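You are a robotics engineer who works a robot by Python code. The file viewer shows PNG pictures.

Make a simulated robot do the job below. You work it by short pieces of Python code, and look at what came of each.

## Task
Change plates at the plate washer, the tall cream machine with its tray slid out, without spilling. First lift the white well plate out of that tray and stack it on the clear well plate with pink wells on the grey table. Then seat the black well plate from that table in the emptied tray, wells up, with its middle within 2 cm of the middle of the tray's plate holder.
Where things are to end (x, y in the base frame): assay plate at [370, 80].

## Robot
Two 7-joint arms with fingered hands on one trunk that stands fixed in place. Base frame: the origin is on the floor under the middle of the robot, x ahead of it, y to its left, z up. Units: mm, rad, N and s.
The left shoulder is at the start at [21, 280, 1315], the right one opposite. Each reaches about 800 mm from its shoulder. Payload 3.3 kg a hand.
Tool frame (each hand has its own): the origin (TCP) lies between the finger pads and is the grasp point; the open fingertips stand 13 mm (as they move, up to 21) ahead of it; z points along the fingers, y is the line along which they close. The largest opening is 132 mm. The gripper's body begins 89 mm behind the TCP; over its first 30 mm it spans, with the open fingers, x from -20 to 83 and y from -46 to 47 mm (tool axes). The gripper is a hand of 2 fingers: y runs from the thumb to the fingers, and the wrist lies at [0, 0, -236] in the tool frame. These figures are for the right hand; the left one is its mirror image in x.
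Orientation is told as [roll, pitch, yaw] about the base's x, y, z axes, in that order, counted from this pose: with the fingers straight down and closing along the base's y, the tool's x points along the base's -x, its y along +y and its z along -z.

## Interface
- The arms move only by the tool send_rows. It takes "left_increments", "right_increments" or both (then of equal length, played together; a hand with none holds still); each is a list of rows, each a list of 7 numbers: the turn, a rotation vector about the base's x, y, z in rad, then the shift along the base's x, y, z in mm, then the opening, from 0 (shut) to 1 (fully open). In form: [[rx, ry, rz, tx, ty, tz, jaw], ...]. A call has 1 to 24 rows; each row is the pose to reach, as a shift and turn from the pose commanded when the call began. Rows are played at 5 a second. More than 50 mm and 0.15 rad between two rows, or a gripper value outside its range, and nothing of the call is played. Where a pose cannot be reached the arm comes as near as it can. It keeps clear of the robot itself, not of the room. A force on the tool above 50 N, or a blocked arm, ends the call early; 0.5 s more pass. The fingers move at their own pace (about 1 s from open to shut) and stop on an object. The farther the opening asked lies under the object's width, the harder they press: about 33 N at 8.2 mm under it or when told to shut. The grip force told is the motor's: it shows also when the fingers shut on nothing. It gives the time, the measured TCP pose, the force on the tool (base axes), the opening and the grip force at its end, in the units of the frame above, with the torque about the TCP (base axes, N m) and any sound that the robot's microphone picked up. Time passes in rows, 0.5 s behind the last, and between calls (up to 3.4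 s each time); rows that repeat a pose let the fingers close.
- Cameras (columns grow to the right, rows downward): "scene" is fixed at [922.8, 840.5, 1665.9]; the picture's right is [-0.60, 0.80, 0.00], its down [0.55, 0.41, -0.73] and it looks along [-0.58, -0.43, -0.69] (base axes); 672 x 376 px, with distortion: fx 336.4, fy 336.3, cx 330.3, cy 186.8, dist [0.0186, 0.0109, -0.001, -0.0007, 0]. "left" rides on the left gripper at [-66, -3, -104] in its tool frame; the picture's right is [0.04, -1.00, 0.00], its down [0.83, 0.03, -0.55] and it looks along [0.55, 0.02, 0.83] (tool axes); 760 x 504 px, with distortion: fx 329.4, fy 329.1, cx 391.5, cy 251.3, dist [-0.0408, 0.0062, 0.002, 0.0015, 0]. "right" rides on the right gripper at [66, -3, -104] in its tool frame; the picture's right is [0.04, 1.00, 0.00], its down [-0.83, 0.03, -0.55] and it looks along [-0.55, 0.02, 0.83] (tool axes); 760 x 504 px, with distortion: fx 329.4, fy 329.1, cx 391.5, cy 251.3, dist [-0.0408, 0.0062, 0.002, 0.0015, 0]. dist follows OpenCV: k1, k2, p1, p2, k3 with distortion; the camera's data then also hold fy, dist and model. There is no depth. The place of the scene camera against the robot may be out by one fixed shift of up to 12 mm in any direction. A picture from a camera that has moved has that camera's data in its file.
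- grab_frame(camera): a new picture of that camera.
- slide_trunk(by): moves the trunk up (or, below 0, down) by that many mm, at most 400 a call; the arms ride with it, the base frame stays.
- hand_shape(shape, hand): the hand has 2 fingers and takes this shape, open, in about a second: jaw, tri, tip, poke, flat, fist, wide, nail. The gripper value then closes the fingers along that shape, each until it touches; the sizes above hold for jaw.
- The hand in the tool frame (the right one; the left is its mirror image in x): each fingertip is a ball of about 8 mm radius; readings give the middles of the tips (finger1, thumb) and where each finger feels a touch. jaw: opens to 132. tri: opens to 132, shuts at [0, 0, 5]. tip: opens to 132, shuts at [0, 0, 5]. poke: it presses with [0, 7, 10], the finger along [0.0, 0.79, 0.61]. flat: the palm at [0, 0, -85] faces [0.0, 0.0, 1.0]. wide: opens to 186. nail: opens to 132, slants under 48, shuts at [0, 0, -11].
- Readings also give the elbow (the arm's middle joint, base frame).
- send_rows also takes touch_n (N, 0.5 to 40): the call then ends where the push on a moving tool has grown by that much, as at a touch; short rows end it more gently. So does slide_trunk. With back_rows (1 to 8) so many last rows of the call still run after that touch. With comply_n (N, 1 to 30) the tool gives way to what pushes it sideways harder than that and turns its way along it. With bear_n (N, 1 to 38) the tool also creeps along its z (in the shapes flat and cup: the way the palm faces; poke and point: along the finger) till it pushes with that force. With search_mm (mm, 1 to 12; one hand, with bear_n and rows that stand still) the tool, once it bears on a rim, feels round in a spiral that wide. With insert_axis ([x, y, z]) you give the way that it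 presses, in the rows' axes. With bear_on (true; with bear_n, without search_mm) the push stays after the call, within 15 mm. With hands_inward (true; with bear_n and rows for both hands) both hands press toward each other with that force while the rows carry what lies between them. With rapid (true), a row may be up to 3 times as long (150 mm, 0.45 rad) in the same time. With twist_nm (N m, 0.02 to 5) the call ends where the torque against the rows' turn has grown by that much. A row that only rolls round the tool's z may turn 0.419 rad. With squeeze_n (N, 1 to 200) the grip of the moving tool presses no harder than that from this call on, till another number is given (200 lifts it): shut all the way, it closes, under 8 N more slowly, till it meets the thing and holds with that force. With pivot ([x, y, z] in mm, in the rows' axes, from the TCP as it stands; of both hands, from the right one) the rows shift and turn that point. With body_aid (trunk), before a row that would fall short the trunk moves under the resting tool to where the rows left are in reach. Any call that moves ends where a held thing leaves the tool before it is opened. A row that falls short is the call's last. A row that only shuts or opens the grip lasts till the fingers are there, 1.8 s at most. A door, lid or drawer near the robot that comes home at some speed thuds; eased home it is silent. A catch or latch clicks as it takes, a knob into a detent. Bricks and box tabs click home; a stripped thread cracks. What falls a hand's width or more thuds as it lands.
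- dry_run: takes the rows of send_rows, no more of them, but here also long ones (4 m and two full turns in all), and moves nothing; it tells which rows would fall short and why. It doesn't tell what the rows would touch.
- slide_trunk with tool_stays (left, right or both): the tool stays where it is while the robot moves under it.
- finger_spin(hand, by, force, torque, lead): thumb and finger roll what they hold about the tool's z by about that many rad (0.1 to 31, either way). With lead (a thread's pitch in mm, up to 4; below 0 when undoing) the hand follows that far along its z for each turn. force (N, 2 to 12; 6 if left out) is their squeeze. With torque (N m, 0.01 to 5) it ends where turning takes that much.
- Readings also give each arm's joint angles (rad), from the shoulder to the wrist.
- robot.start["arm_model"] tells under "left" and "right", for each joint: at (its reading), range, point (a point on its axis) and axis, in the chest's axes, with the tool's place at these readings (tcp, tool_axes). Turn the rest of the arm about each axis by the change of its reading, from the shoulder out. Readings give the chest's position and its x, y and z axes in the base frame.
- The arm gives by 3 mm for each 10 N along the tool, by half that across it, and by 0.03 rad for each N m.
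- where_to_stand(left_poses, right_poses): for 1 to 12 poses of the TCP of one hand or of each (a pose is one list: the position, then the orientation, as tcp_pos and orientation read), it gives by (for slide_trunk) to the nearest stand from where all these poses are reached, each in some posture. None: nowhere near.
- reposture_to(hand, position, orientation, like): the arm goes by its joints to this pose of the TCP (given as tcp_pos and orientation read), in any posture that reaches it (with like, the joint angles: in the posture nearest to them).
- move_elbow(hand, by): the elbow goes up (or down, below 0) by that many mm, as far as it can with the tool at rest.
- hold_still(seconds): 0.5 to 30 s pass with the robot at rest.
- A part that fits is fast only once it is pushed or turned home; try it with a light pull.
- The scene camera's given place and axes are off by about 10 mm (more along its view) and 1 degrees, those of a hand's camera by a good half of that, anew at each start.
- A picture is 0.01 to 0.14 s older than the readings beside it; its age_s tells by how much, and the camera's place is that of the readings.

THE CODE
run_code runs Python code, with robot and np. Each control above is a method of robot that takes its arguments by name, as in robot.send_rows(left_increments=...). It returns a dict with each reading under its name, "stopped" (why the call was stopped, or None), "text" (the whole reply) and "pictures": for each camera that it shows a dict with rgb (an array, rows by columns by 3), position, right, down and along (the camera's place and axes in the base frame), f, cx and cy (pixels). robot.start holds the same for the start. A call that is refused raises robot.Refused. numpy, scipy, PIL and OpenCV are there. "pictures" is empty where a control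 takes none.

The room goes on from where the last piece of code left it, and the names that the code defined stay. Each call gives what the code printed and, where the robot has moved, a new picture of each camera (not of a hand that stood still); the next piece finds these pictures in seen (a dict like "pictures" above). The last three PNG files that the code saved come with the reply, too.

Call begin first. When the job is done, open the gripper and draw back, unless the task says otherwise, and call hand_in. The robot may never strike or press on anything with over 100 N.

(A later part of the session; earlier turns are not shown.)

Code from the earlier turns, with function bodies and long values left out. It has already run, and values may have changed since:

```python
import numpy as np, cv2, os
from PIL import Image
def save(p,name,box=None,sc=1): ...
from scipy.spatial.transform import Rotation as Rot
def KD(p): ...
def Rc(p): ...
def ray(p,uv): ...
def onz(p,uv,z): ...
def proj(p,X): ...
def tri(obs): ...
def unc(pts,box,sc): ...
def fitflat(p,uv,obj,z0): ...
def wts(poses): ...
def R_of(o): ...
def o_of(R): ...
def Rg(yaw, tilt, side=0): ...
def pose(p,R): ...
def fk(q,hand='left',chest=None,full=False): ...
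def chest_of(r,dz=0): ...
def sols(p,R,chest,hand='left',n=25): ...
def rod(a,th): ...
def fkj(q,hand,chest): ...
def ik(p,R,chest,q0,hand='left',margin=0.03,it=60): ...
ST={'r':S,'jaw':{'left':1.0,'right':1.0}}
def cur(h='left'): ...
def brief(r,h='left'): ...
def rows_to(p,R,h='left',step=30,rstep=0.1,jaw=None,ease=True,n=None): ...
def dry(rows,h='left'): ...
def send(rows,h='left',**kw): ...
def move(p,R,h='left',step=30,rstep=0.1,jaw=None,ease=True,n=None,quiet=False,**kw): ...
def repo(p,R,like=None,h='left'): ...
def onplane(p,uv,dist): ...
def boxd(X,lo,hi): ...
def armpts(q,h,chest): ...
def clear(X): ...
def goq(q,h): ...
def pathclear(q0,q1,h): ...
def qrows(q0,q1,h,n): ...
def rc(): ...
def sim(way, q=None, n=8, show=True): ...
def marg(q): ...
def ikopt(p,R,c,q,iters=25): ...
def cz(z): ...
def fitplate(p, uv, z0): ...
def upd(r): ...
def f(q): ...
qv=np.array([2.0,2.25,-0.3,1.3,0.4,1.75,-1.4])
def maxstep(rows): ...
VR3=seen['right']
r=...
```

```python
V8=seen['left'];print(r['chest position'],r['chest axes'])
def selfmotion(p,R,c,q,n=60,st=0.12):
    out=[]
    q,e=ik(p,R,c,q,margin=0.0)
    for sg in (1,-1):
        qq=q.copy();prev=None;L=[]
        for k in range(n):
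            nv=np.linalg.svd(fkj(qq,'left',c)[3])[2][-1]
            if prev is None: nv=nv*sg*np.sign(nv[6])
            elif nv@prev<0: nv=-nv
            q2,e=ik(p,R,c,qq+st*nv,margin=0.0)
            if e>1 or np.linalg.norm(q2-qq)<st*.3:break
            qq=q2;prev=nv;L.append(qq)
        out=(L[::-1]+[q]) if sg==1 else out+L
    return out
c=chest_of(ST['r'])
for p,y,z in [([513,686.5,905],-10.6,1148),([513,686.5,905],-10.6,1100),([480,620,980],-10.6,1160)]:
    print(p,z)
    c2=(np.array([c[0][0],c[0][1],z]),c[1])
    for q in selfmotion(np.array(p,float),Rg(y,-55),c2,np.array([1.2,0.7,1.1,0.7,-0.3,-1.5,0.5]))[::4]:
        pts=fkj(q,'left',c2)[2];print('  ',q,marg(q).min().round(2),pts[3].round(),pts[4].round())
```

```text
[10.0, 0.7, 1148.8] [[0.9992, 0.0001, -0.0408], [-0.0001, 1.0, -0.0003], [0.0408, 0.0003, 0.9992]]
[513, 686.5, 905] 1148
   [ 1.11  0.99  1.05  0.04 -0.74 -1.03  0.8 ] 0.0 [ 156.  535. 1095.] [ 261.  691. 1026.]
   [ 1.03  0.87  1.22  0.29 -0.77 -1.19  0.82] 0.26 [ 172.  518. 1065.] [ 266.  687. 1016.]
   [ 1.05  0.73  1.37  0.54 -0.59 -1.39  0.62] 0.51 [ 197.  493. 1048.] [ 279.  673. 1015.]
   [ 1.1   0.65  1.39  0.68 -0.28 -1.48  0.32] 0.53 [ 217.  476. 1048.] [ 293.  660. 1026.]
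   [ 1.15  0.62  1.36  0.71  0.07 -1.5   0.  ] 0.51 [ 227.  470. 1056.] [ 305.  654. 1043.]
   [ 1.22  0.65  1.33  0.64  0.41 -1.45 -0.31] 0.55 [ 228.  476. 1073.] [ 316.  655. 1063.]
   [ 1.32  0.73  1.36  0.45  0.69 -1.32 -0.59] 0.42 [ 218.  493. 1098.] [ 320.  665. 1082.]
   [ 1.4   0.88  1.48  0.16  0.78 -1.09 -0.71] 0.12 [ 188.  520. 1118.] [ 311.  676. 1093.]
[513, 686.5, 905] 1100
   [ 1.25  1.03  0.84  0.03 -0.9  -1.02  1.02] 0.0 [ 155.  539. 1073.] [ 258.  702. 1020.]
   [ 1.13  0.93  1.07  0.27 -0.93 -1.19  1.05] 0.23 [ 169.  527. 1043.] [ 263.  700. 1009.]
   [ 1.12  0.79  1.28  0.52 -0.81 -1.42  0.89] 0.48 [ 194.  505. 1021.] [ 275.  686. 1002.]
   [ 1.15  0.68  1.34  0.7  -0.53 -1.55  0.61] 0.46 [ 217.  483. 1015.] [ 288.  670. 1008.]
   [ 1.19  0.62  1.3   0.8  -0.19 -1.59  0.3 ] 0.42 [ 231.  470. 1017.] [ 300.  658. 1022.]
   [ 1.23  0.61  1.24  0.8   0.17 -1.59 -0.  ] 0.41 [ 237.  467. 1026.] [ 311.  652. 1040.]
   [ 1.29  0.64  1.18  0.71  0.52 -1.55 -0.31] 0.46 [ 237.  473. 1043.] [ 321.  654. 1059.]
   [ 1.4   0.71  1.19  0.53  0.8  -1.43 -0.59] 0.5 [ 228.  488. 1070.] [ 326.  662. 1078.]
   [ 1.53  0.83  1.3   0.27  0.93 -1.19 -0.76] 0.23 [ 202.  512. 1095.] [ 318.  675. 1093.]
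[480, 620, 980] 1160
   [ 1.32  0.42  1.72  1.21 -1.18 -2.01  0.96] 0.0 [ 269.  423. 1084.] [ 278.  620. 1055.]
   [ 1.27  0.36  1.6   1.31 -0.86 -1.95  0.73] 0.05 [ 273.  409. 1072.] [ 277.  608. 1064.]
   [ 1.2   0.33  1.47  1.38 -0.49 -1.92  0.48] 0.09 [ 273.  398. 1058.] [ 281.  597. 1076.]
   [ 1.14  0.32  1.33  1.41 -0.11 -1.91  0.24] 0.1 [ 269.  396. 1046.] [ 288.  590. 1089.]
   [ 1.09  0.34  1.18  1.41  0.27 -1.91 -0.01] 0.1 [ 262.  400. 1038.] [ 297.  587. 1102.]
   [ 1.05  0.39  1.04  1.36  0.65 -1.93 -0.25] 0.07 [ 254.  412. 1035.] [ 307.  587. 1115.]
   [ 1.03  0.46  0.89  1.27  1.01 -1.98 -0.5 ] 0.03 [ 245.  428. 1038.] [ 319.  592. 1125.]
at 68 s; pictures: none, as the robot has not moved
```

```python
c0=(np.array([5,2,1452.]),np.eye(3))
for p,y,z in [([366,84,1052],-45,1452),([366,84,1052],-45,1400),([400,300,1080],-30,1452),([450,450,1080],-10,1452),([480,560,1080],-10,1400),([480,560,1080],-25,1400)]:
    print(p,y,z)
    c2=(np.array([5,2,z*1.]),np.eye(3))
    for q in selfmotion(np.array(p,float),Rg(y,-55),c2,np.array([0.0,0.5,-0.2,1.9,-0.8,-0.8,2.]))[::5]:
        pts=fkj(q,'left',c2)[2];print('  ',q,marg(q).min().round(2),pts[3].round(),pts[4].round())
```

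```text
[366, 84, 1052] -45 1452
   [ 1.29  0.51 -2.57  2.01  0.72 -0.7   2.78] 0.0 [ 266.  408. 1359.] [ 222.  289. 1205.]
   [ 1.06  0.69 -2.18  2.03  0.48 -0.65  2.63] 0.37 [ 222.  448. 1324.] [ 214.  288. 1203.]
   [ 0.76  0.78 -1.75  2.03  0.25 -0.62  2.49] 0.48 [ 174.  465. 1286.] [ 209.  288. 1200.]
   [ 0.44  0.77 -1.31  2.04  0.03 -0.61  2.36] 0.48 [ 126.  462. 1250.] [ 204.  286. 1197.]
   [ 0.15  0.65 -0.88  2.03 -0.21 -0.62  2.21] 0.48 [  75.  440. 1215.] [ 200.  285. 1194.]
   [-0.08  0.43 -0.49  2.03 -0.48 -0.65  2.04] 0.49 [  26.  390. 1183.] [ 195.  283. 1188.]
   [-0.2   0.13 -0.14  2.01 -0.78 -0.72  1.86] 0.5 [  -7.  314. 1164.] [ 189.  279. 1181.]
   [-0.21 -0.2   0.19  1.98 -1.09 -0.83  1.66] 0.2 [ -11.  228. 1167.] [ 184.  273. 1173.]
[366, 84, 1052] -45 1400
   [ 1.45  0.56 -2.57  2.19  0.64 -0.78  2.82] 0.0 [ 272.  420. 1348.] [ 227.  290. 1204.]
   [ 1.21  0.74 -2.18  2.2   0.37 -0.76  2.72] 0.29 [ 231.  460. 1306.] [ 222.  290. 1201.]
   [ 0.9   0.83 -1.75  2.2   0.12 -0.75  2.62] 0.31 [ 188.  477. 1263.] [ 219.  290. 1198.]
   [ 0.57  0.82 -1.31  2.2  -0.11 -0.75  2.53] 0.31 [ 145.  475. 1222.] [ 216.  290. 1195.]
   [ 0.26  0.72 -0.89  2.2  -0.36 -0.76  2.44] 0.31 [ 100.  454. 1181.] [ 213.  290. 1191.]
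   [ 0.03  0.5  -0.49  2.19 -0.65 -0.78  2.32] 0.32 [  55.  407. 1140.] [ 209.  289. 1187.]
   [-0.09  0.19 -0.15  2.18 -0.99 -0.83  2.2 ] 0.33 [  23.  332. 1114.] [ 206.  287. 1180.]
   [-0.11 -0.14  0.16  2.16 -1.35 -0.91  2.09] 0.11 [  18.  245. 1111.] [ 204.  285. 1173.]
[400, 300, 1080] -30 1452
   [ 1.44  1.18 -2.57  2.04  0.52 -0.33  2.79] 0.0 [ 142.  543. 1415.] [ 192.  445. 1248.]
   [ 1.15  1.28 -2.15  2.05  0.36 -0.31  2.73] 0.27 [ 112.  552. 1396.] [ 190.  444. 1247.]
   [ 0.78  1.32 -1.7   2.05  0.23 -0.3   2.69] 0.31 [  90.  554. 1380.] [ 189.  443. 1247.]
   [ 0.41  1.31 -1.24  2.05  0.12 -0.29  2.65] 0.36 [  71.  554. 1364.] [ 189.  443. 1246.]
   [ 0.06  1.24 -0.79  2.05 -0.03 -0.29  2.59] 0.41 [  48.  549. 1342.] [ 188.  443. 1246.]
   [-0.2   1.08 -0.35  2.05 -0.27 -0.3   2.51] 0.46 [  18.  532. 1305.] [ 187.  443. 1244.]
   [-0.29  0.79  0.01  2.04 -0.62 -0.34  2.38] 0.48 [  -9.  488. 1250.] [ 186.  444. 1241.]
   [-0.24  0.48  0.3   2.01 -1.   -0.42  2.25] 0.47 [ -11.  422. 1200.] [ 184.  445. 1234.]
   [-0.1   0.19  0.59  1.97 -1.38 -0.55  2.14] 0.09 [  17.  351. 1170.] [ 184.  447. 1225.]
[450, 450, 1080] -10 1452
   [ 1.06  1.38 -1.96  1.79  0.29 -0.26  3.  ] 0.0 [  87.  561. 1406.] [ 206.  511. 1253.]
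   [ 0.7   1.39 -1.53  1.79  0.21 -0.25  2.95] 0.05 [  74.  561. 1394.] [ 205.  510. 1252.]
   [ 0.32  1.37 -1.07  1.79  0.12 -0.24  2.9 ] 0.1 [  60.  560. 1381.] [ 205.  510. 1252.]
   [-0.02  1.3  -0.61  1.8  -0.   -0.24  2.82] 0.18 [  43.  556. 1360.] [ 204.  509. 1251.]
   [-0.24  1.11 -0.17  1.79 -0.24 -0.25  2.67] 0.33 [  17.  539. 1318.] [ 202.  509. 1248.]
   [-0.25  0.83  0.17  1.77 -0.57 -0.31  2.46] 0.54 [   1.  497. 1259.] [ 200.  511. 1243.]
   [-0.14  0.53  0.46  1.74 -0.9  -0.43  2.24] 0.57 [  14.  439. 1208.] [ 198.  513. 1233.]
   [ 0.04  0.28  0.76  1.68 -1.2  -0.62  2.04] 0.26 [  52.  379. 1180.] [ 195.  514. 1219.]
   [ 0.24  0.1   1.08  1.63 -1.47 -0.83  1.86] 0.0 [ 104.  334. 1178.] [ 195.  510. 1202.]
[480, 560, 1080] -10 1400
   [ 0.63  1.46 -1.18  1.47 -0.07  0.14  3.  ] 0.0 [  64.  566. 1362.] [ 232.  594. 1257.]
   [ 0.26  1.43 -0.73  1.47 -0.16  0.13  2.94] 0.07 [  57.  565. 1350.] [ 232.  594. 1257.]
   [-0.02  1.32 -0.27  1.46 -0.35  0.11  2.8 ] 0.2 [  47.  560. 1323.] [ 233.  596. 1258.]
   [-0.06  1.12  0.1   1.42 -0.67  0.01  2.57] 0.44 [  43.  543. 1275.] [ 232.  603. 1257.]
   [ 0.06  0.88  0.39  1.35 -0.99 -0.17  2.31] 0.48 [  58.  512. 1228.] [ 230.  612. 1248.]
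   [ 0.22  0.68  0.69  1.27 -1.25 -0.43  2.07] 0.22 [  90.  476. 1196.] [ 225.  619. 1231.]
   [ 0.41  0.51  1.    1.18 -1.45 -0.76  1.86] 0.02 [ 132.  443. 1185.] [ 224.  619. 1207.]
[480, 560, 1080] -25 1400
   [ 1.35  1.37 -2.06  1.19  0.09  0.55  3.  ] 0.0 [  99.  560. 1371.] [ 247.  628. 1254.]
   [ 1.03  1.38 -1.61  1.19 -0.09  0.55  2.87] 0.13 [  91.  561. 1360.] [ 250.  628. 1258.]
   [ 0.72  1.37 -1.15  1.17 -0.28  0.54  2.74] 0.27 [  85.  560. 1347.] [ 253.  629. 1262.]
   [ 0.46  1.31 -0.7   1.14 -0.51  0.5   2.56] 0.44 [  82.  556. 1328.] [ 256.  633. 1266.]
   [ 0.35  1.19 -0.31  1.06 -0.82  0.4   2.32] 0.65 [  86.  547. 1302.] [ 259.  643. 1270.]
   [ 0.37  1.05  0.02  0.92 -1.12  0.2   2.04] 0.35 [ 101.  532. 1277.] [ 257.  657. 1266.]
   [ 0.46  0.91  0.35  0.76 -1.34 -0.11  1.79] 0.13 [ 121.  516. 1262.] [ 249.  669. 1250.]
   [ 0.55  0.81  0.7   0.63 -1.45 -0.48  1.59] 0.01 [ 139.  503. 1253.] [ 241.  672. 1225.]
at 68 s; pictures: none, as the robot has not moved
```

```python
for p,y,z in [([490,630,980],-10,1300),([490,630,980],-10,1250),([490,630,980],0,1250),([500,650,980],0,1200),([490,600,980],0,1300),([490,600,980],10,1300),([470,560,980],10,1350),([500,660,960],-10,1200)]:
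    c2=(np.array([5,2,z*1.]),np.eye(3))
    L=np.array(selfmotion(np.array(p,float),Rg(y,-55),c2,np.array([0.5,1.0,0.2,0.9,-1.1,-0.2,2.]),n=70))
    i=np.argmin(L[:,4]);print(p,y,z,'gate',L[i],'ends',L[0],L[-1])
```

```text
[490, 630, 980] -10 1300 gate [ 0.56  0.76  0.92  0.62 -1.25 -0.67  1.5 ] ends [ 0.92  1.37 -1.47  1.08 -0.07  0.43  3.  ] [ 1.47  0.86  2.56  0.68  1.2  -0.29 -1.92]
[490, 630, 980] -10 1250 gate [ 0.67  0.73  1.08  0.74 -1.41 -0.94  1.6 ] ends [ 1.26  1.46 -1.69  1.2  -0.2   0.41  3.  ] [ 1.81  0.9   2.57  0.94  1.14 -0.06 -2.13]
[490, 630, 980] 0 1250 gate [ 0.65  0.53  1.21  1.09 -1.39 -1.09  1.73] ends [ 0.21  1.46 -0.48  1.38 -0.34  0.1   3.  ] [ 2.01  0.85  2.57  1.27  0.92 -0.16 -2.23]
[500, 650, 980] 0 1200 gate [ 0.76  0.66  1.1   0.97 -1.42 -1.1   1.82] ends [ 0.79  1.5  -0.92  1.3  -0.49  0.17  3.  ] [ 2.15  0.85  2.5   1.21  0.89 -0.02 -2.16]
[490, 600, 980] 0 1300 gate [ 0.57  0.37  1.27  1.18 -1.28 -1.07  1.56] ends [ 0.28  1.39 -0.69  1.42 -0.19  0.01  3.  ] [ 1.77  0.73  2.57  1.28  1.01 -0.39 -2.17]
[490, 600, 980] 10 1300 gate [ 0.42  0.29  1.07  1.42 -1.06 -0.98  1.74] ends [ 0.02  1.29 -0.31  1.54 -0.28 -0.27  3.  ] [ 1.84  0.63  2.57  1.47  0.84 -0.56 -2.06]
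[470, 560, 980] 10 1350 gate [ 0.4   0.05  1.23  1.52 -0.97 -0.99  1.46] ends [ 0.04  1.28 -0.58  1.62 -0.02 -0.36  3.  ] [ 1.64  0.51  2.57  1.53  0.91 -0.8  -2.03]
[500, 660, 960] -10 1200 gate [ 0.86  1.    0.49  0.38 -1.28 -0.5   1.64] ends [ 1.56  1.4  -1.95  1.01 -0.27  0.55  3.  ] [ 1.66  0.97  2.57  0.53  1.22 -0.02 -1.82]
at 68 s; pictures: none, as the robot has not moved
```

```python
print(onz(V8,[(562,0),(596,120),(690,400)],867))
r=move([510,684,925],Rg(-10.6,-55),step=10)
r=upd(robot.move_elbow(hand='left',by=-45));brief(r)
```

```text
[[689.83 527.11 867.  ]
 [581.51 552.78 867.  ]
 [434.52 577.43 867.  ]]
  !! left joints allow a turn about the tool's z of: [4.014, -3.84]
t 69.3 stop None pos [510.8, 683.6, 925.0] ori [  0.   -55.06 -10.54] F [0.5, 0.3, 0.0] T [-0.03, -0.03, 0.05] open 131.9 grip 0.0 
   q [1.073, 0.97, 0.986, 0.194, -1.004, -1.037, 1.11] elb [160.4, 533.5, 1087.6] chest z 1147.1 {}
t 70.3 stop None pos [510.8, 684.5, 926.1] ori [ -0.17 -55.41 -10.49] F [0.2, -0.5, -0.9] T [0.01, -0.01, 0.0] open 131.9 grip 0.1 
   q [1.044, 0.787, 1.316, 0.508, -0.887, -1.363, 0.929] elb [186.4, 505.1, 1052.4] chest z 1147.4 {}
at 70 s; pictures: scene, left
```

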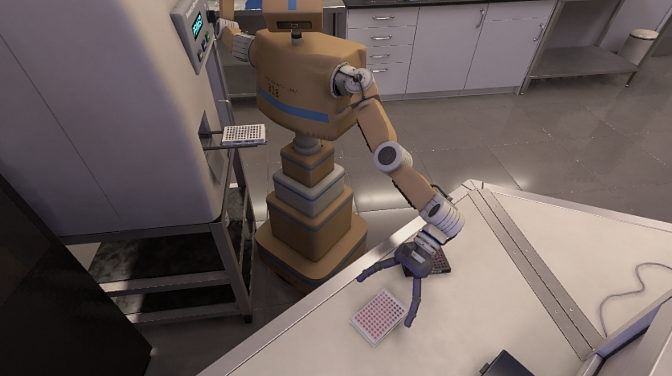

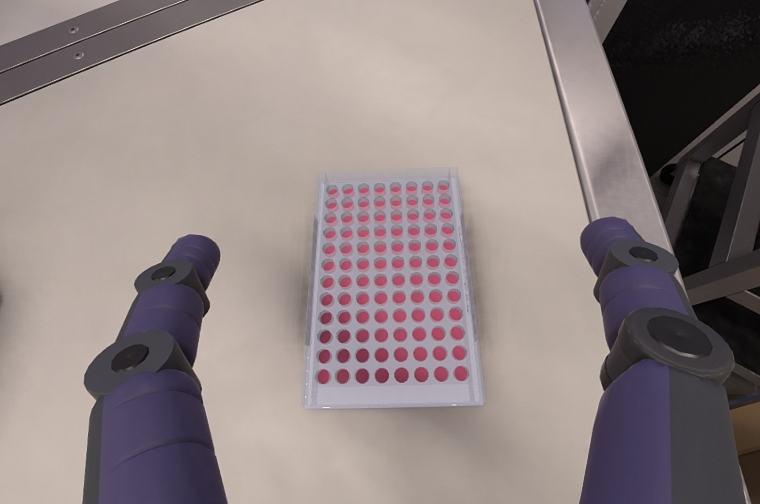

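```python
V9=seen['left']
r=move([513,686.5,888],Rg(-10.6,-55),step=10,jaw=0.9)
print(r['left_fingertips'])
V10=robot.grab_frame(camera='left')['pictures']['left']
rows=[[0,0,0,0,0,-1.0*i,0.9] for i in range(1,19)]
r=send(rows,touch_n=2.0);brief(r)
def tips(r):
    p,R=np.array(r['left_tcp_pos']),R_of(r['left_orientation']);return np.array(r['left_fingertips'])@R.T+p
print(tips(r))
V11=robot.grab_frame(camera='left')['pictures']['left']
r=move([510,684,925],Rg(-10.6,-55),step=10)
save(V11,'a.png',sc=1.6)
```

```text
!! left joints allow a turn about the tool's z of: [3.84, -3.665]
t 71.9 stop None pos [513.3, 685.1, 886.4] ori [  0.29 -54.89 -10.94] F [-0.2, 0.5, 0.7] T [-0.04, -0.02, -0.01] open 118.2 grip 0.1 
   q [0.988, 0.808, 1.306, 0.386, -0.742, -1.243, 0.759] elb [181.0, 511.5, 1046.2] chest z 1147.5 {}
[[0.3, 66.9, 5.6], [-0.2, -67.9, 5.7]]
  !! left joints allow a turn about the tool's z of: [3.665, -3.665]
  !! stopped in row 18 (left hand): the force on the tool changed by as much as was asked; the commanded pose now lies on the row's line, as far along as the tool got
t 76.0 stop stopped in row 18 (left hand): the force on the tool changed by as much as was asked; the commanded pose now lies on the row's line, as far along as the tool got pos [512.9, 685.4, 871.6] ori [  0.23 -54.89 -10.71] F [0.3, 1.1, 1.4] T [-0.12, 0.03, -0.02] open 118.8 grip 0.0 
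   q [0.965, 0.812, 1.319, 0.34, -0.689, -1.204, 0.691] elb [173.7, 510.2, 1043.2] chest z 1147.5 {'left_touch': [None, [5.0, -73.9, 12.2]]}
[[529.46 750.38 868.29]
 [505.19 617.78 868.33]]
  !! left joints allow a turn about the tool's z of: [4.014, -3.84]
t 78.2 stop None pos [511.3, 684.5, 925.8] ori [  0.4  -54.83 -11.  ] F [-0.3, 0.1, 0.1] T [-0.03, 0.01, 0.0] open 119.5 grip 0.1 
   q [1.042, 0.792, 1.302, 0.503, -0.89, -1.356, 0.934] elb [188.0, 505.9, 1054.6] chest z 1147.5 {}
at 78 s; pictures: scene, left, a.png
```

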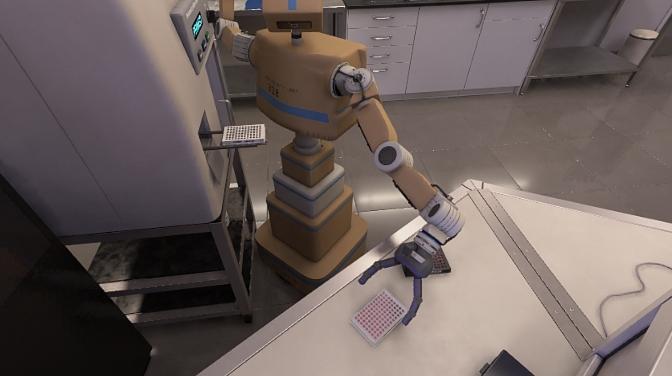

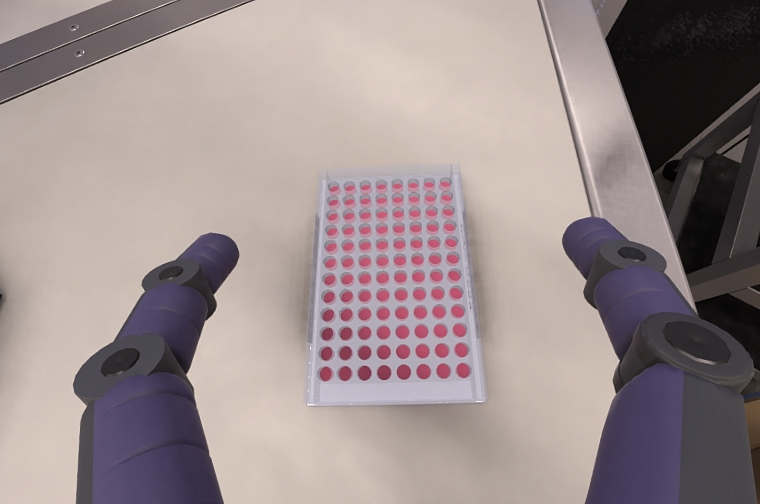

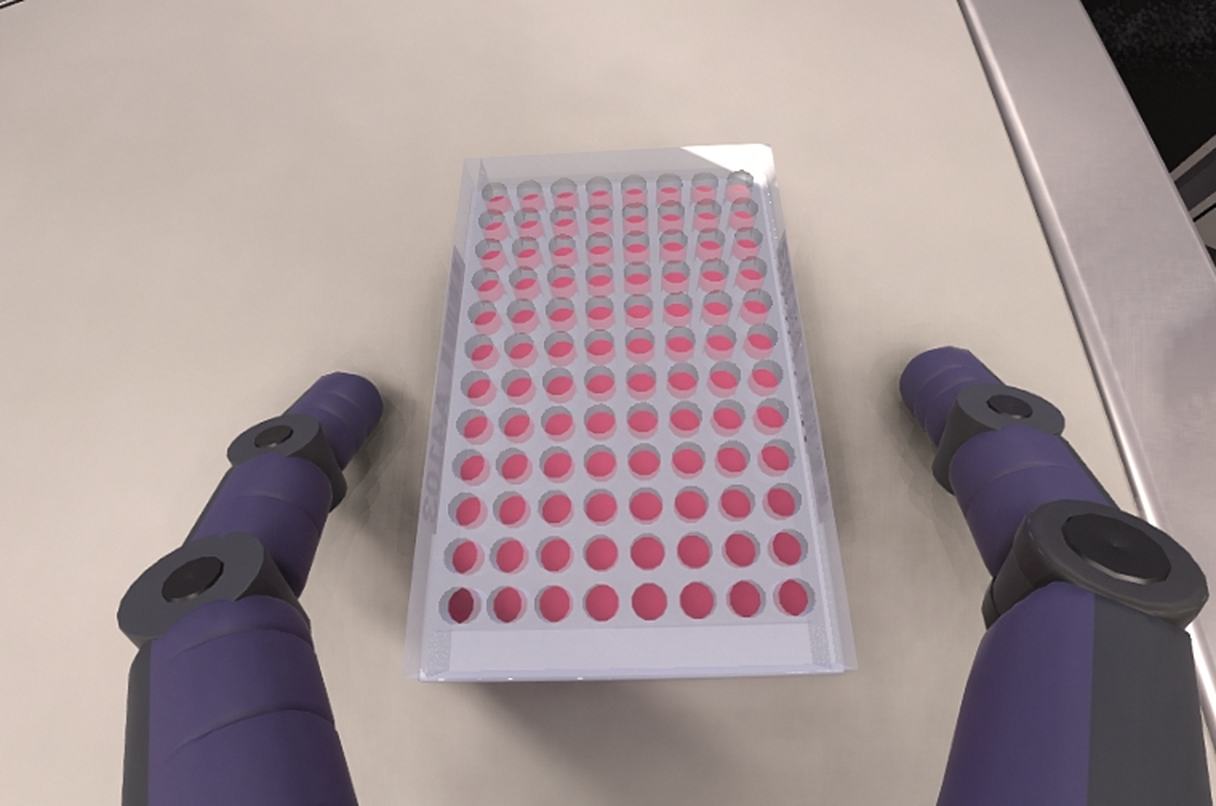

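```python
pk=unc([(494,192),(740,181),(797,597),(457,604)],(0,0),1.6);x,e=fitplate(V11,pk,880);print(x,e)
T11=np.array([[529.46,750.38,868.29],[505.19,617.78,868.33]])
print(proj(V11,T11)*1.6)
print('top corners',onz(V11,unc([(465,159),(772,145),(857,668),(404,676)],(0,0),1.6),x[2]))
for dz in (10,12,14.4,17,20):
    print(dz,onz(V11,unc([(419,682),(843,673)],(0,0),1.6),x[2]-dz).ravel())
im=V11['rgb'].copy();big=cv2.resize(im,None,fx=4,fy=4,interpolation=cv2.INTER_CUBIC)
for T in T11:
    u=proj(V11,T)[0];rad=8*329/((T-V11['position'])@V11['along']);cv2.circle(big,tuple(int(a) for a in (u+.5)*4),int(rad*4),(0,255,0),1)
Image.fromarray(np.concatenate([big[800:1300,600:1100],big[800:1300,2150:2650]],1)).save('a.png')
save(V11,'b.png',(240,70,550,440),3)
```

```text
[518.93 687.26 880.94 -10.69] 0.49810351387412594
[[362.37 397.68]
 [917.55 375.17]]
top corners [[586.81 715.47 880.94]
 [571.53 635.57 880.94]
 [450.73 658.77 880.94]
 [465.97 738.35 880.94]]
10 [464.06 739.83 870.94 448.76 658.43 870.94]
12 [463.98 740.66 868.94 448.41 657.83 868.94]
14.4 [463.88 741.65 866.54 447.99 657.1  866.54]
17 [463.78 742.72 863.94 447.54 656.32 863.94]
20 [463.66 743.96 860.94 447.02 655.41 860.94]
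at 78 s; pictures: a.png, b.png
```

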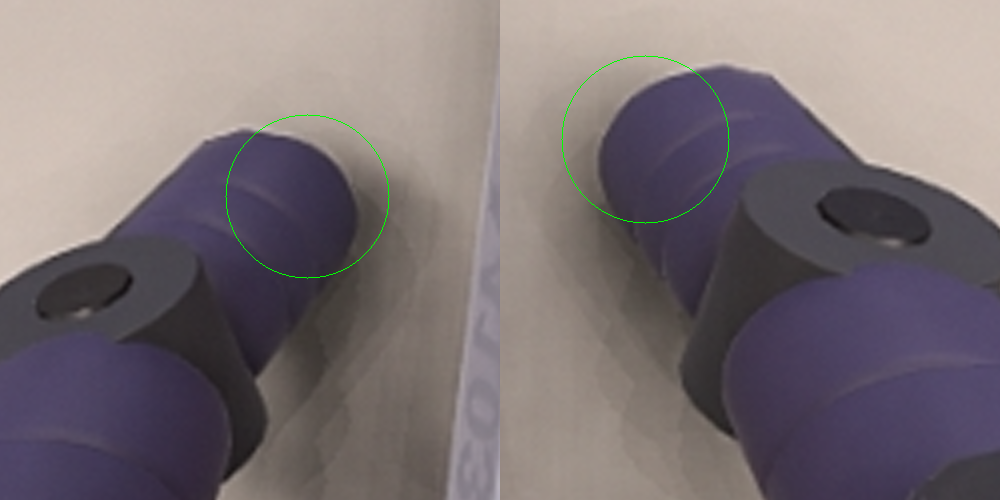

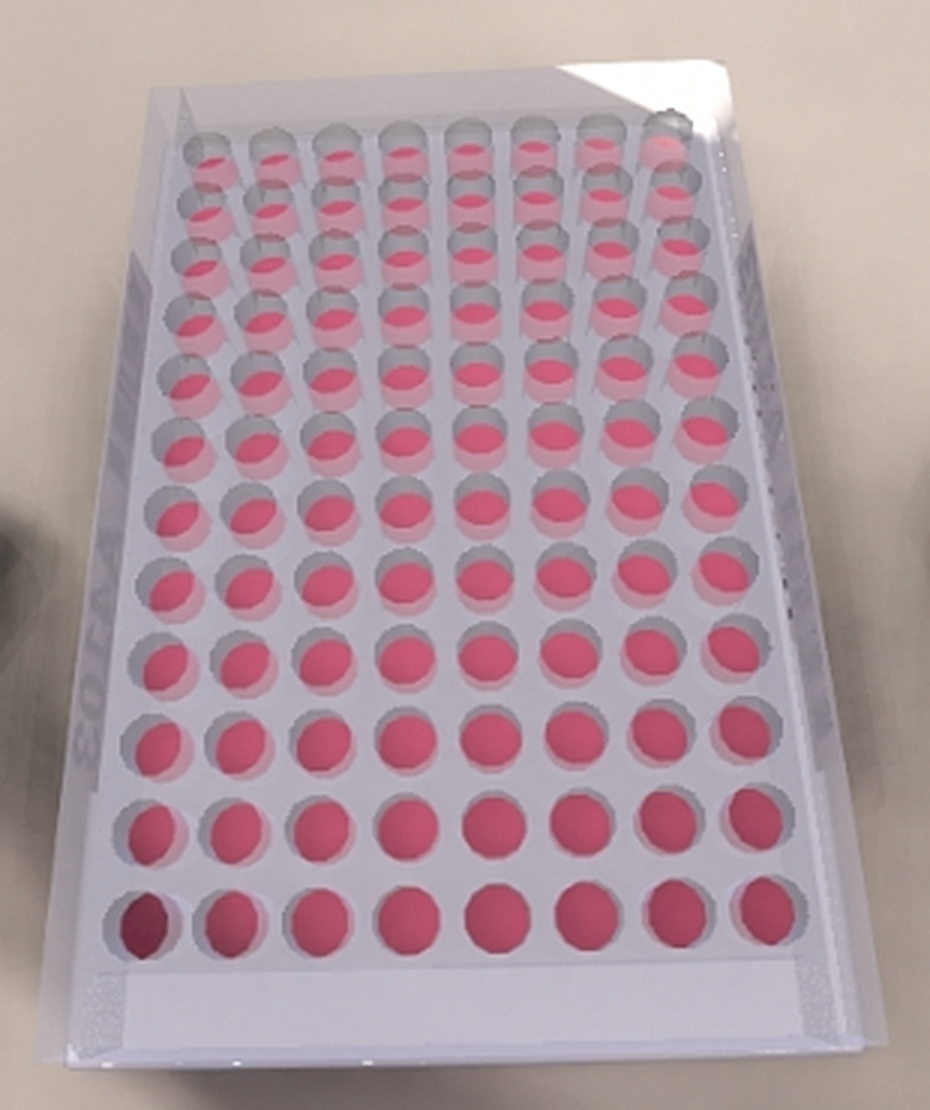

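```python
for tgt,yw in (([495,640,985],0),):
    rows=rows_to(tgt,Rg(yw,-55),step=15);print(dry(rows).split('\n')[0])
r=move([505,670,950],Rg(-8,-55),step=15)
r=upd(robot.slide_trunk(by=100));brief(r);rc()
V12=robot.grab_frame(camera='left')['pictures']['left']
rows=rows_to([490,610,1000],Rg(0,-55),step=15);print(dry(rows).split('\n')[0])
```

```text
every row is in reach
  !! left joints allow a turn about the tool's z of: [5.585, -5.061]
t 79.3 stop None pos [504.5, 670.7, 949.7] ori [ -0.11 -55.23  -7.91] F [-0.2, -0.6, 1.0] T [0.07, 0.0, 0.01] open 119.5 grip 0.2 
   q [1.075, 0.682, 1.405, 0.752, -1.152, -1.522, 1.197] elb [211.0, 483.3, 1045.2] chest z 1147.5 {}
t 81.0 stop None pos [503.9, 669.6, 1049.9] ori [ -0.17 -55.    -7.85] F [-0.5, -0.6, -0.7] T [0.02, -0.02, 0.01] open 119.5 grip 0.1 
   q [1.077, 0.614, 1.431, 0.84, -0.946, -1.585, 0.983] elb [220.2, 471.6, 1143.4] chest z 1249.6 {}
right elb [ -98. -550. 1229.] wr [-272. -620. 1384.] tcp [-128. -453. 1470.] [95, 331, 464, 298] lowered [95, 331, 464, 290]
every row is in reach
at 81 s; pictures: scene, right, left
```

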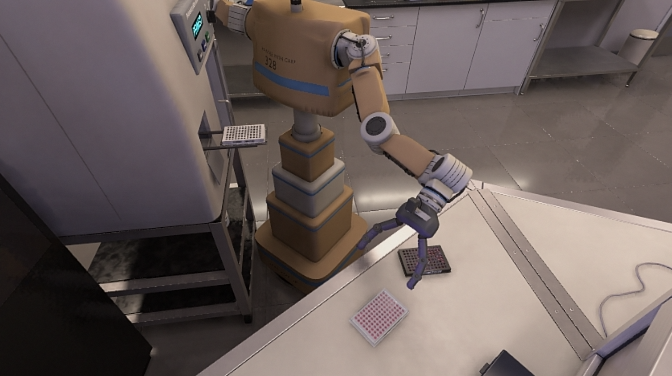

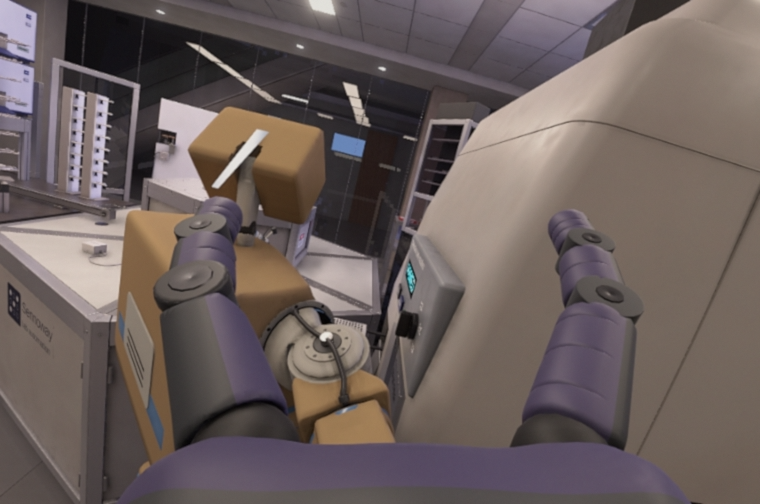

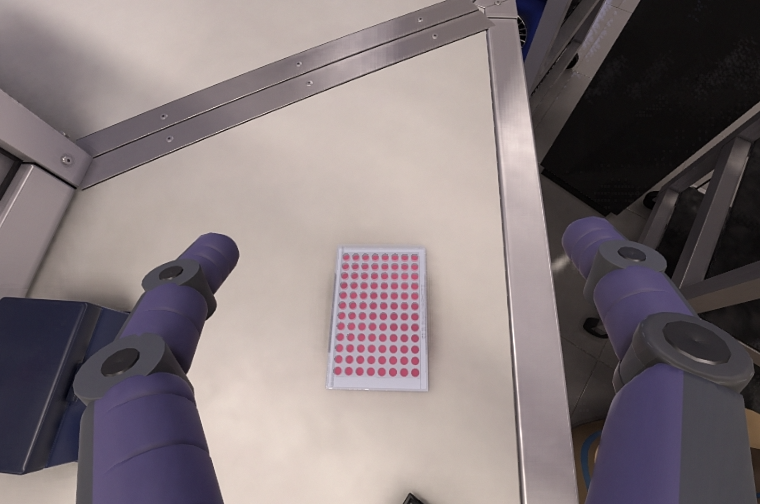

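```python
q=sim([([504,670,1050],-8,-55,1250),([495,625,970],0,-55,1250),([495,625,1100],0,-55,1380),([480,560,1040],0,-55,1380),([480,560,1110],0,-55,1450),([440,420,1090],-15,-55,1450),([400,280,1100],-35,-55,1450),([366,84,1110],-45,-55,1450),([366,84,1046],-45,-55,1450)])
```

```text
[ 500.  648. 1010.] -4 1250 [ 0.98  0.46  1.5   1.03 -1.02 -1.54  1.04] e 0.0 elb [ 226.  433. 1112.]
[495. 625. 970.] 0 1250 [ 0.88  0.32  1.54  1.2  -1.05 -1.46  1.07] e 0.0 elb [ 226.  395. 1080.]
[ 495.  625. 1035.] 0 1315 [ 0.88  0.32  1.54  1.2  -1.05 -1.46  1.07] e 0.0 elb [ 226.  395. 1145.]
[ 495.  625. 1100.] 0 1380 [ 0.88  0.32  1.54  1.2  -1.05 -1.46  1.07] e 0.0 elb [ 226.  395. 1210.]
[ 488.  592. 1070.] 0 1380 [ 0.85  0.2   1.62  1.31 -1.12 -1.45  1.07] e 0.0 elb [ 228.  363. 1193.]
[ 480.  560. 1040.] 0 1380 [ 0.8   0.09  1.67  1.39 -1.17 -1.4   1.07] e 0.2 elb [ 223.  332. 1178.]
[ 480.  560. 1075.] 0 1415 [ 0.8   0.09  1.67  1.39 -1.17 -1.4   1.07] e 0.2 elb [ 223.  332. 1213.]
[ 480.  560. 1110.] 0 1450 [ 0.8   0.09  1.67  1.39 -1.17 -1.4   1.07] e 0.2 elb [ 223.  332. 1248.]
[ 460.  490. 1100.] -8 1450 [ 1.08  0.01  2.15  1.55 -1.44 -1.73  0.79] e 0.0 elb [ 268.  303. 1297.]
[ 440.  420. 1090.] -15 1450 [ 1.26 -0.04  2.46  1.74 -1.44 -1.9   0.41] e 0.0 elb [ 290.  283. 1337.]
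[ 420.  350. 1095.] -25 1450 [ 1.33 -0.19  2.49  1.93 -1.18 -1.98  0.05] e 0.0 elb [ 295.  239. 1357.]
[ 405.  298. 1099.] -32 1450 [ 1.32 -0.37  2.42  2.04 -0.96 -1.98 -0.15] e 4.1 elb [ 283.  189. 1357.]
[ 400.  280. 1100.] -35 1450 [ 1.36 -0.37  2.52  2.06 -1.06 -1.98 -0.16] e 9.6 elb [ 286.  187. 1367.]
[ 396.  256. 1101.] -36 1450 [ 1.35 -0.37  2.54  2.01 -1.12 -1.98 -0.11] e 19.1 elb [ 284.  186. 1363.]
[ 392.  231. 1102.] -38 1450 [ 1.32 -0.37  2.54  1.95 -1.2  -1.98 -0.05] e 37.2 elb [ 282.  186. 1356.]
[ 387.  206. 1104.] -39 1450 [ 1.29 -0.37  2.54  1.87 -1.29 -1.98  0.04] e 55.2 elb [ 279.  186. 1348.]
[ 383.  182. 1105.] -40 1450 [ 1.25 -0.37  2.54  1.77 -1.43 -1.98  0.17] e 72.3 elb [ 275.  186. 1339.]
[ 379.  158. 1106.] -41 1450 [ 1.21 -0.37  2.54  1.7  -1.44 -1.98  0.17] e 88.6 elb [ 270.  186. 1329.]
[ 374.  133. 1108.] -42 1450 [ 1.17 -0.37  2.54  1.62 -1.44 -1.98  0.16] e 104.9 elb [ 265.  186. 1319.]
[ 370.  108. 1109.] -44 1450 [ 1.13 -0.37  2.54  1.55 -1.44 -1.98  0.15] e 120.9 elb [ 259.  187. 1309.]
[ 366.   84. 1110.] -45 1450 [ 1.08 -0.37  2.54  1.47 -1.44 -1.98  0.14] e 136.5 elb [ 253.  187. 1298.]
[ 366.   84. 1102.] -45 1450 [ 1.07 -0.37  2.54  1.46 -1.44 -1.98  0.14] e 132.1 elb [ 251.  187. 1295.]
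[ 366.   84. 1094.] -45 1450 [ 1.06 -0.37  2.54  1.45 -1.44 -1.98  0.13] e 127.9 elb [ 249.  187. 1293.]
[ 366.   84. 1086.] -45 1450 [ 1.05 -0.37  2.54  1.45 -1.44 -1.98  0.13] e 123.7 elb [ 247.  187. 1290.]
[ 366.   84. 1078.] -45 1450 [ 1.04 -0.37  2.54  1.44 -1.44 -1.98  0.12] e 119.6 elb [ 245.  187. 1287.]
[ 366.   84. 1070.] -45 1450 [ 1.02 -0.37  2.54  1.44 -1.44 -1.98  0.11] e 115.7 elb [ 243.  187. 1285.]
[ 366.   84. 1062.] -45 1450 [ 1.01 -0.37  2.54  1.43 -1.44 -1.98  0.11] e 112.0 elb [ 241.  187. 1282.]
[ 366.   84. 1054.] -45 1450 [ 1.   -0.37  2.54  1.43 -1.44 -1.98  0.1 ] e 108.5 elb [ 240.  187. 1280.]
[ 366.   84. 1046.] -45 1450 [ 0.99 -0.37  2.54  1.42 -1.44 -1.98  0.1 ] e 105.2 elb [ 238.  187. 1277.]
at 81 s; pictures: none, as the robot has not moved
```

```python
r=move([495,625,980],Rg(0,-55),step=20)
r=upd(robot.slide_trunk(by=195));brief(r);rc()
r=move([480,560,1110],Rg(0,-55),step=25)
V13=robot.grab_frame(camera='left')['pictures']['left']
c=chest_of(ST['r']);p,R=cur()
L=selfmotion(p,R,c,np.array(r['left_joint angles']))
for q in L[::3]: print(q,marg(q).min().round(2),fkj(q,'left',c)[2][3].round())
```

```text
!! left joints allow a turn about the tool's z of: [5.934, -5.236]
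t 82.9 stop None pos [494.7, 624.7, 979.0] ori [  0.17 -55.12  -0.57] F [-0.9, 0.7, 0.4] T [-0.01, -0.01, 0.0] open 119.5 grip 0.1 
   q [0.939, 0.307, 1.585, 1.239, -1.086, -1.532, 1.066] elb [236.7, 396.4, 1088.4] chest z 1249.7 {}
t 85.7 stop None pos [494.3, 626.1, 1173.2] ori [  0.11 -55.12  -0.17] F [0.6, 0.2, 0.2] T [0.04, -0.02, 0.02] open 119.5 grip 0.0 
   q [0.972, 0.209, 1.534, 1.367, -0.562, -1.574, 0.597] elb [252.1, 370.3, 1288.1] chest z 1441.4 {}
right elb [-100. -551. 1421.] wr [-273. -621. 1577.] tcp [-129. -454. 1663.] [107, 334, 470, 327] lowered [98, 333, 465, 291]
  !! left joints allow a turn about the tool's z of: [5.934, -5.236]
t 88.1 stop None pos [480.3, 560.0, 1112.1] ori [  0.11 -55.12  -0.29] F [0.1, 0.2, 0.3] T [0.0, 0.03, -0.01] open 119.5 grip 0.1 
   q [0.934, -0.014, 1.719, 1.541, -0.644, -1.522, 0.494] elb [251.6, 305.0, 1269.0] chest z 1442.2 {}
[ 0.13  1.38 -0.6   1.56 -0.14 -0.11  3.  ] 0.0 [  51.  559. 1379.]
[-0.02  1.32 -0.34  1.56 -0.23 -0.12  2.92] 0.08 [  43.  556. 1362.]
[-0.11  1.2  -0.09  1.55 -0.38 -0.15  2.8 ] 0.2 [  35.  546. 1333.]
[-0.11  1.04  0.12  1.53 -0.57 -0.21  2.65] 0.36 [  31.  530. 1299.]
[-0.05  0.88  0.31  1.5  -0.75 -0.29  2.48] 0.52 [  37.  507. 1265.]
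[ 0.03  0.73  0.49  1.47 -0.92 -0.4   2.32] 0.55 [  51.  480. 1237.]
[ 0.14  0.58  0.66  1.44 -1.06 -0.54  2.16] 0.4 [  72.  452. 1216.]
[ 0.25  0.46  0.85  1.4  -1.19 -0.69  2.01] 0.28 [  99.  425. 1205.]
[ 0.37  0.35  1.04  1.37 -1.29 -0.86  1.85] 0.18 [ 128.  399. 1203.]
[ 0.5   0.26  1.24  1.35 -1.35 -1.04  1.68] 0.12 [ 159.  378. 1208.]
[ 0.63  0.19  1.44  1.34 -1.37 -1.21  1.49] 0.1 [ 188.  360. 1221.]
[ 0.75  0.13  1.61  1.37 -1.3  -1.36  1.25] 0.17 [ 213.  344. 1236.]
[ 0.84  0.08  1.7   1.42 -1.13 -1.45  0.99] 0.34 [ 231.  328. 1250.]
[ 0.89  0.04  1.73  1.47 -0.9  -1.5   0.74] 0.44 [ 242.  315. 1259.]
[ 0.93 -0.    1.71  1.52 -0.64 -1.52  0.5 ] 0.4 [ 249.  304. 1266.]
[ 0.95 -0.03  1.67  1.55 -0.37 -1.52  0.27] 0.37 [ 254.  297. 1271.]
[ 0.96 -0.04  1.62  1.56 -0.09 -1.53  0.04] 0.36 [ 257.  294. 1275.]
[ 0.97 -0.04  1.57  1.56  0.19 -1.53 -0.18] 0.37 [ 259.  294. 1279.]
[ 0.98 -0.02  1.52  1.54  0.46 -1.52 -0.41] 0.38 [ 262.  299. 1284.]
[ 1.    0.01  1.48  1.51  0.73 -1.51 -0.64] 0.41 [ 265.  308. 1290.]
[ 1.04  0.05  1.48  1.46  0.98 -1.48 -0.88] 0.46 [ 269.  321. 1300.]
[ 1.1   0.11  1.53  1.4   1.19 -1.43 -1.14] 0.27 [ 274.  336. 1315.]
[ 1.19  0.17  1.65  1.36  1.33 -1.32 -1.4 ] 0.14 [ 280.  353. 1339.]
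[ 1.32  0.24  1.83  1.34  1.37 -1.16 -1.62] 0.1 [ 285.  371. 1368.]
[ 1.45  0.32  2.02  1.36  1.33 -0.98 -1.8 ] 0.13 [ 283.  392. 1399.]
[ 1.57  0.42  2.22  1.38  1.25 -0.8  -1.96] 0.21 [ 275.  415. 1428.]
[ 1.69  0.54  2.41  1.41  1.15 -0.64 -2.12] 0.16 [ 259.  442. 1452.]
[ 1.78  0.66  2.57  1.44  1.03 -0.51 -2.26] 0.0 [ 239.  466. 1467.]
at 88 s; pictures: scene, right, left
```

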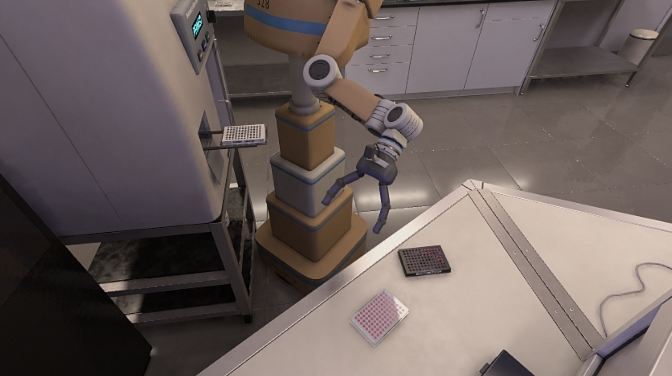

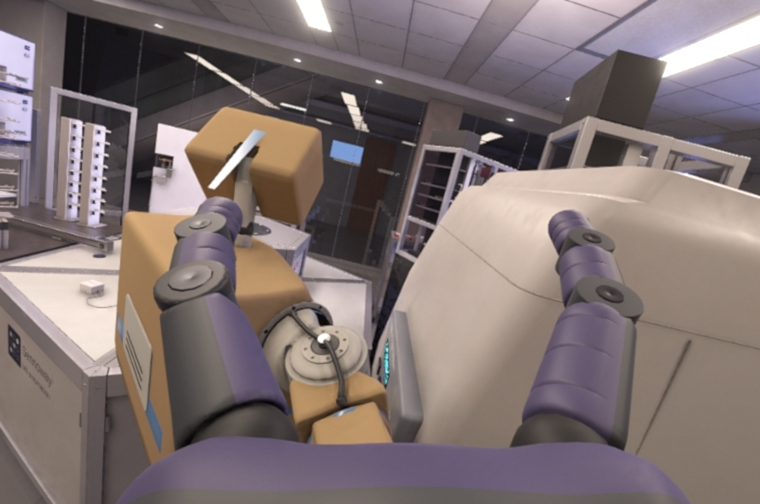

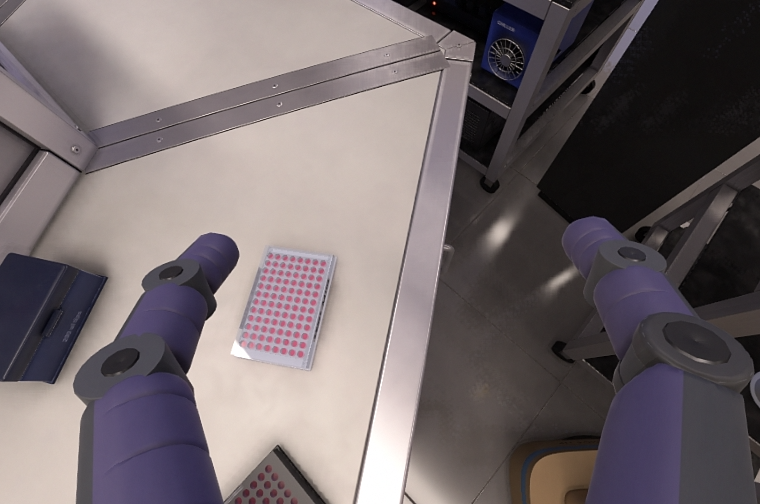

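```python
r=upd(robot.move_elbow(hand='left',by=-70));brief(r)
print('to tray');q=sim([([480,560,1110],0,-55,1442),([440,420,1090],-15,-55,1442),([400,280,1100],-35,-55,1442),([366,84,1110],-45,-55,1442),([366,84,1046],-45,-55,1442)])
print('to stack');q=sim([([480,560,1110],0,-55,1442),([495,625,1150],0,-55,1442),([495,625,950],0,-55,1242),([495,625,950],0,-55,1160),([513,686,930],-10.6,-55,1160),([513,686,886],-10.6,-55,1148)])
```

```text
t 89.9 stop None pos [480.0, 561.1, 1111.3] ori [ -0.23 -54.95   0.46] F [0.7, -0.7, 0.1] T [0.02, -0.01, -0.02] open 119.5 grip 0.1 
   q [0.428, 0.298, 1.14, 1.384, -1.339, -0.949, 1.798] elb [144.7, 391.5, 1203.6] chest z 1443.0 {}
to tray
[ 460.  490. 1100.] -8 1442 [ 0.26  0.27  0.99  1.57 -1.43 -0.79  2.  ] e 0.0 elb [ 103.  378. 1183.]
[ 440.  420. 1090.] -15 1442 [ 0.1   0.24  0.84  1.76 -1.44 -0.66  2.12] e 0.0 elb [  66.  367. 1169.]
[ 420.  350. 1095.] -25 1442 [-0.    0.28  0.66  1.91 -1.44 -0.55  2.25] e 0.0 elb [  40.  377. 1169.]
[ 400.  280. 1100.] -35 1442 [-0.04  0.31  0.49  2.03 -1.44 -0.5   2.32] e 0.0 elb [  31.  381. 1170.]
[ 383.  182. 1105.] -40 1442 [-0.04  0.16  0.3   2.18 -1.43 -0.67  2.37] e 0.0 elb [  32.  335. 1157.]
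[ 366.   84. 1110.] -45 1442 [-0.05 -0.03  0.08  2.2  -1.38 -0.9   2.28] e 0.0 elb [  32.  271. 1151.]
[ 366.   84. 1078.] -45 1442 [-0.14 -0.1   0.12  2.1  -1.2  -0.87  1.96] e 0.0 elb [   5.  253. 1152.]
[ 366.   84. 1046.] -45 1442 [-0.2  -0.14  0.13  1.99 -1.06 -0.81  1.73] e 0.0 elb [ -11.  243. 1155.]
to stack
[ 488.  592. 1130.] 0 1442 [ 0.49  0.42  1.12  1.23 -1.3  -0.95  1.75] e 0.0 elb [ 149.  420. 1224.]
[ 495.  625. 1150.] 0 1442 [ 0.56  0.54  1.09  1.06 -1.26 -0.94  1.7 ] e 0.0 elb [ 155.  450. 1251.]
[ 495.  625. 1050.] 0 1342 [ 0.56  0.54  1.09  1.06 -1.26 -0.94  1.7 ] e 0.0 elb [ 155.  450. 1151.]
[495. 625. 950.] 0 1242 [ 0.56  0.54  1.09  1.06 -1.26 -0.94  1.7 ] e 0.0 elb [ 155.  450. 1051.]
[495. 625. 950.] 0 1201 [ 0.65  0.58  1.09  1.1  -1.42 -1.03  1.86] e 0.0 elb [ 167.  458. 1027.]
[495. 625. 950.] 0 1160 [ 0.56  0.79  0.76  1.17 -1.43 -0.72  2.24] e 0.0 elb [ 137.  498. 1011.]
[504. 656. 940.] -5 1160 [ 0.73  0.93  0.61  0.71 -1.32 -0.59  1.9 ] e 0.0 elb [ 143.  521. 1057.]
[513. 686. 930.] -11 1160 [ 1.11  0.96  1.05  0.07 -0.69 -1.07  0.78] e 0.0 elb [ 154.  531. 1110.]
[513. 686. 908.] -11 1154 [ 1.07  0.94  1.12  0.08 -0.62 -1.08  0.68] e 0.1 elb [ 156.  528. 1095.]
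[513. 686. 886.] -11 1148 [ 1.04  0.91  1.2   0.1  -0.53 -1.1   0.57] e 0.2 elb [ 159.  524. 1079.]
at 90 s; pictures: scene
```

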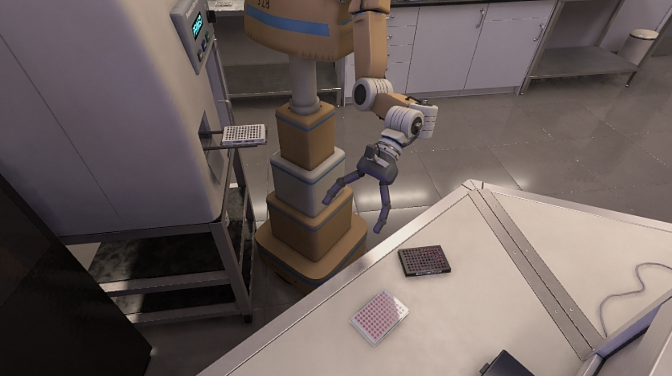

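```python
rows=rows_to([440,420,1100],Rg(-15,-55),step=25);tx=dry(rows);print(tx.split('\n')[0])
r=send(rows);brief(r)
r=upd(robot.move_elbow(hand='left',by=70));brief(r)
rows=rows_to([385,200,1130],Rg(-45,-55),step=25);tx=dry(rows);print(tx.split('\n')[0])
if tx.startswith('every'): r=send(rows);brief(r)
```

```text
every row is in reach
  !! left joints allow a turn about the tool's z of: [5.76, -0.698]
t 92.9 stop None pos [440.5, 418.6, 1099.5] ori [ -0.23 -55.23 -15.07] F [-0.1, 0.0, 0.5] T [0.01, 0.02, 0.03] open 119.5 grip 0.1 
   q [0.007, 0.367, 0.689, 1.826, -1.307, -0.56, 2.253] elb [45.6, 400.6, 1180.6] chest z 1443.1 {}
t 94.0 stop None pos [441.3, 419.1, 1099.5] ori [ -0.23 -54.89 -15.18] F [0.1, -0.7, -0.6] T [0.01, -0.02, 0.02] open 119.5 grip 0.2 
   q [-0.239, 0.801, 0.272, 1.895, -0.756, -0.346, 2.506] elb [3.0, 493.8, 1247.8] chest z 1444.0 {}
every row is in reach
  !! left joints allow a turn about the tool's z of: [5.585, -0.349]
t 97.3 stop None pos [384.9, 199.2, 1129.2] ori [  0.34 -54.89 -45.15] F [0.2, -0.2, 0.4] T [0.02, 0.03, 0.0] open 119.5 grip 0.0 
   q [-0.002, 0.74, -0.084, 2.227, -0.995, -0.438, 2.604] elb [47.5, 474.0, 1227.4] chest z 1444.1 {}
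at 97 s; pictures: scene, left
```

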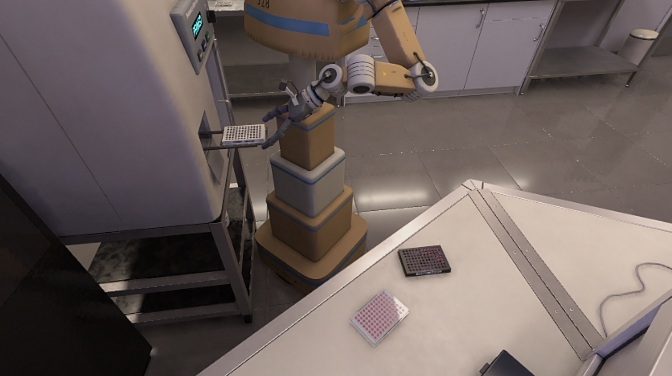

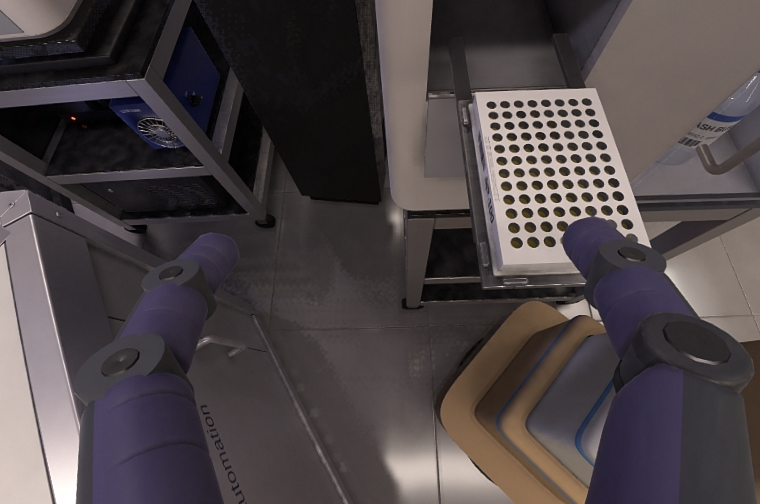

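```python
V14=seen['left']
rows=rows_to([362,88,1110],Rg(-45,-55),step=20);tx=dry(rows);print(tx.split('\n')[0])
if tx.startswith('every'): r=send(rows);brief(r)
V15=robot.grab_frame(camera='left')['pictures']['left']
save(V15,'a.png',(260,130,540,450),3.5)
save(V14,'b.png',(440,70,680,310),4.5)
```

```text
every row is in reach
  !! left joints allow a turn about the tool's z of: [5.585, -0.524]
t 99.7 stop None pos [362.1, 89.0, 1111.2] ori [ -0.06 -55.18 -44.92] F [-0.4, -0.2, -0.2] T [0.01, -0.01, 0.03] open 119.5 grip 0.1 
   q [0.009, 0.424, -0.339, 2.253, -0.883, -0.808, 2.421] elb [49.7, 396.3, 1177.9] chest z 1442.6 {}
at 100 s; pictures: scene, left, a.png, b.png
```

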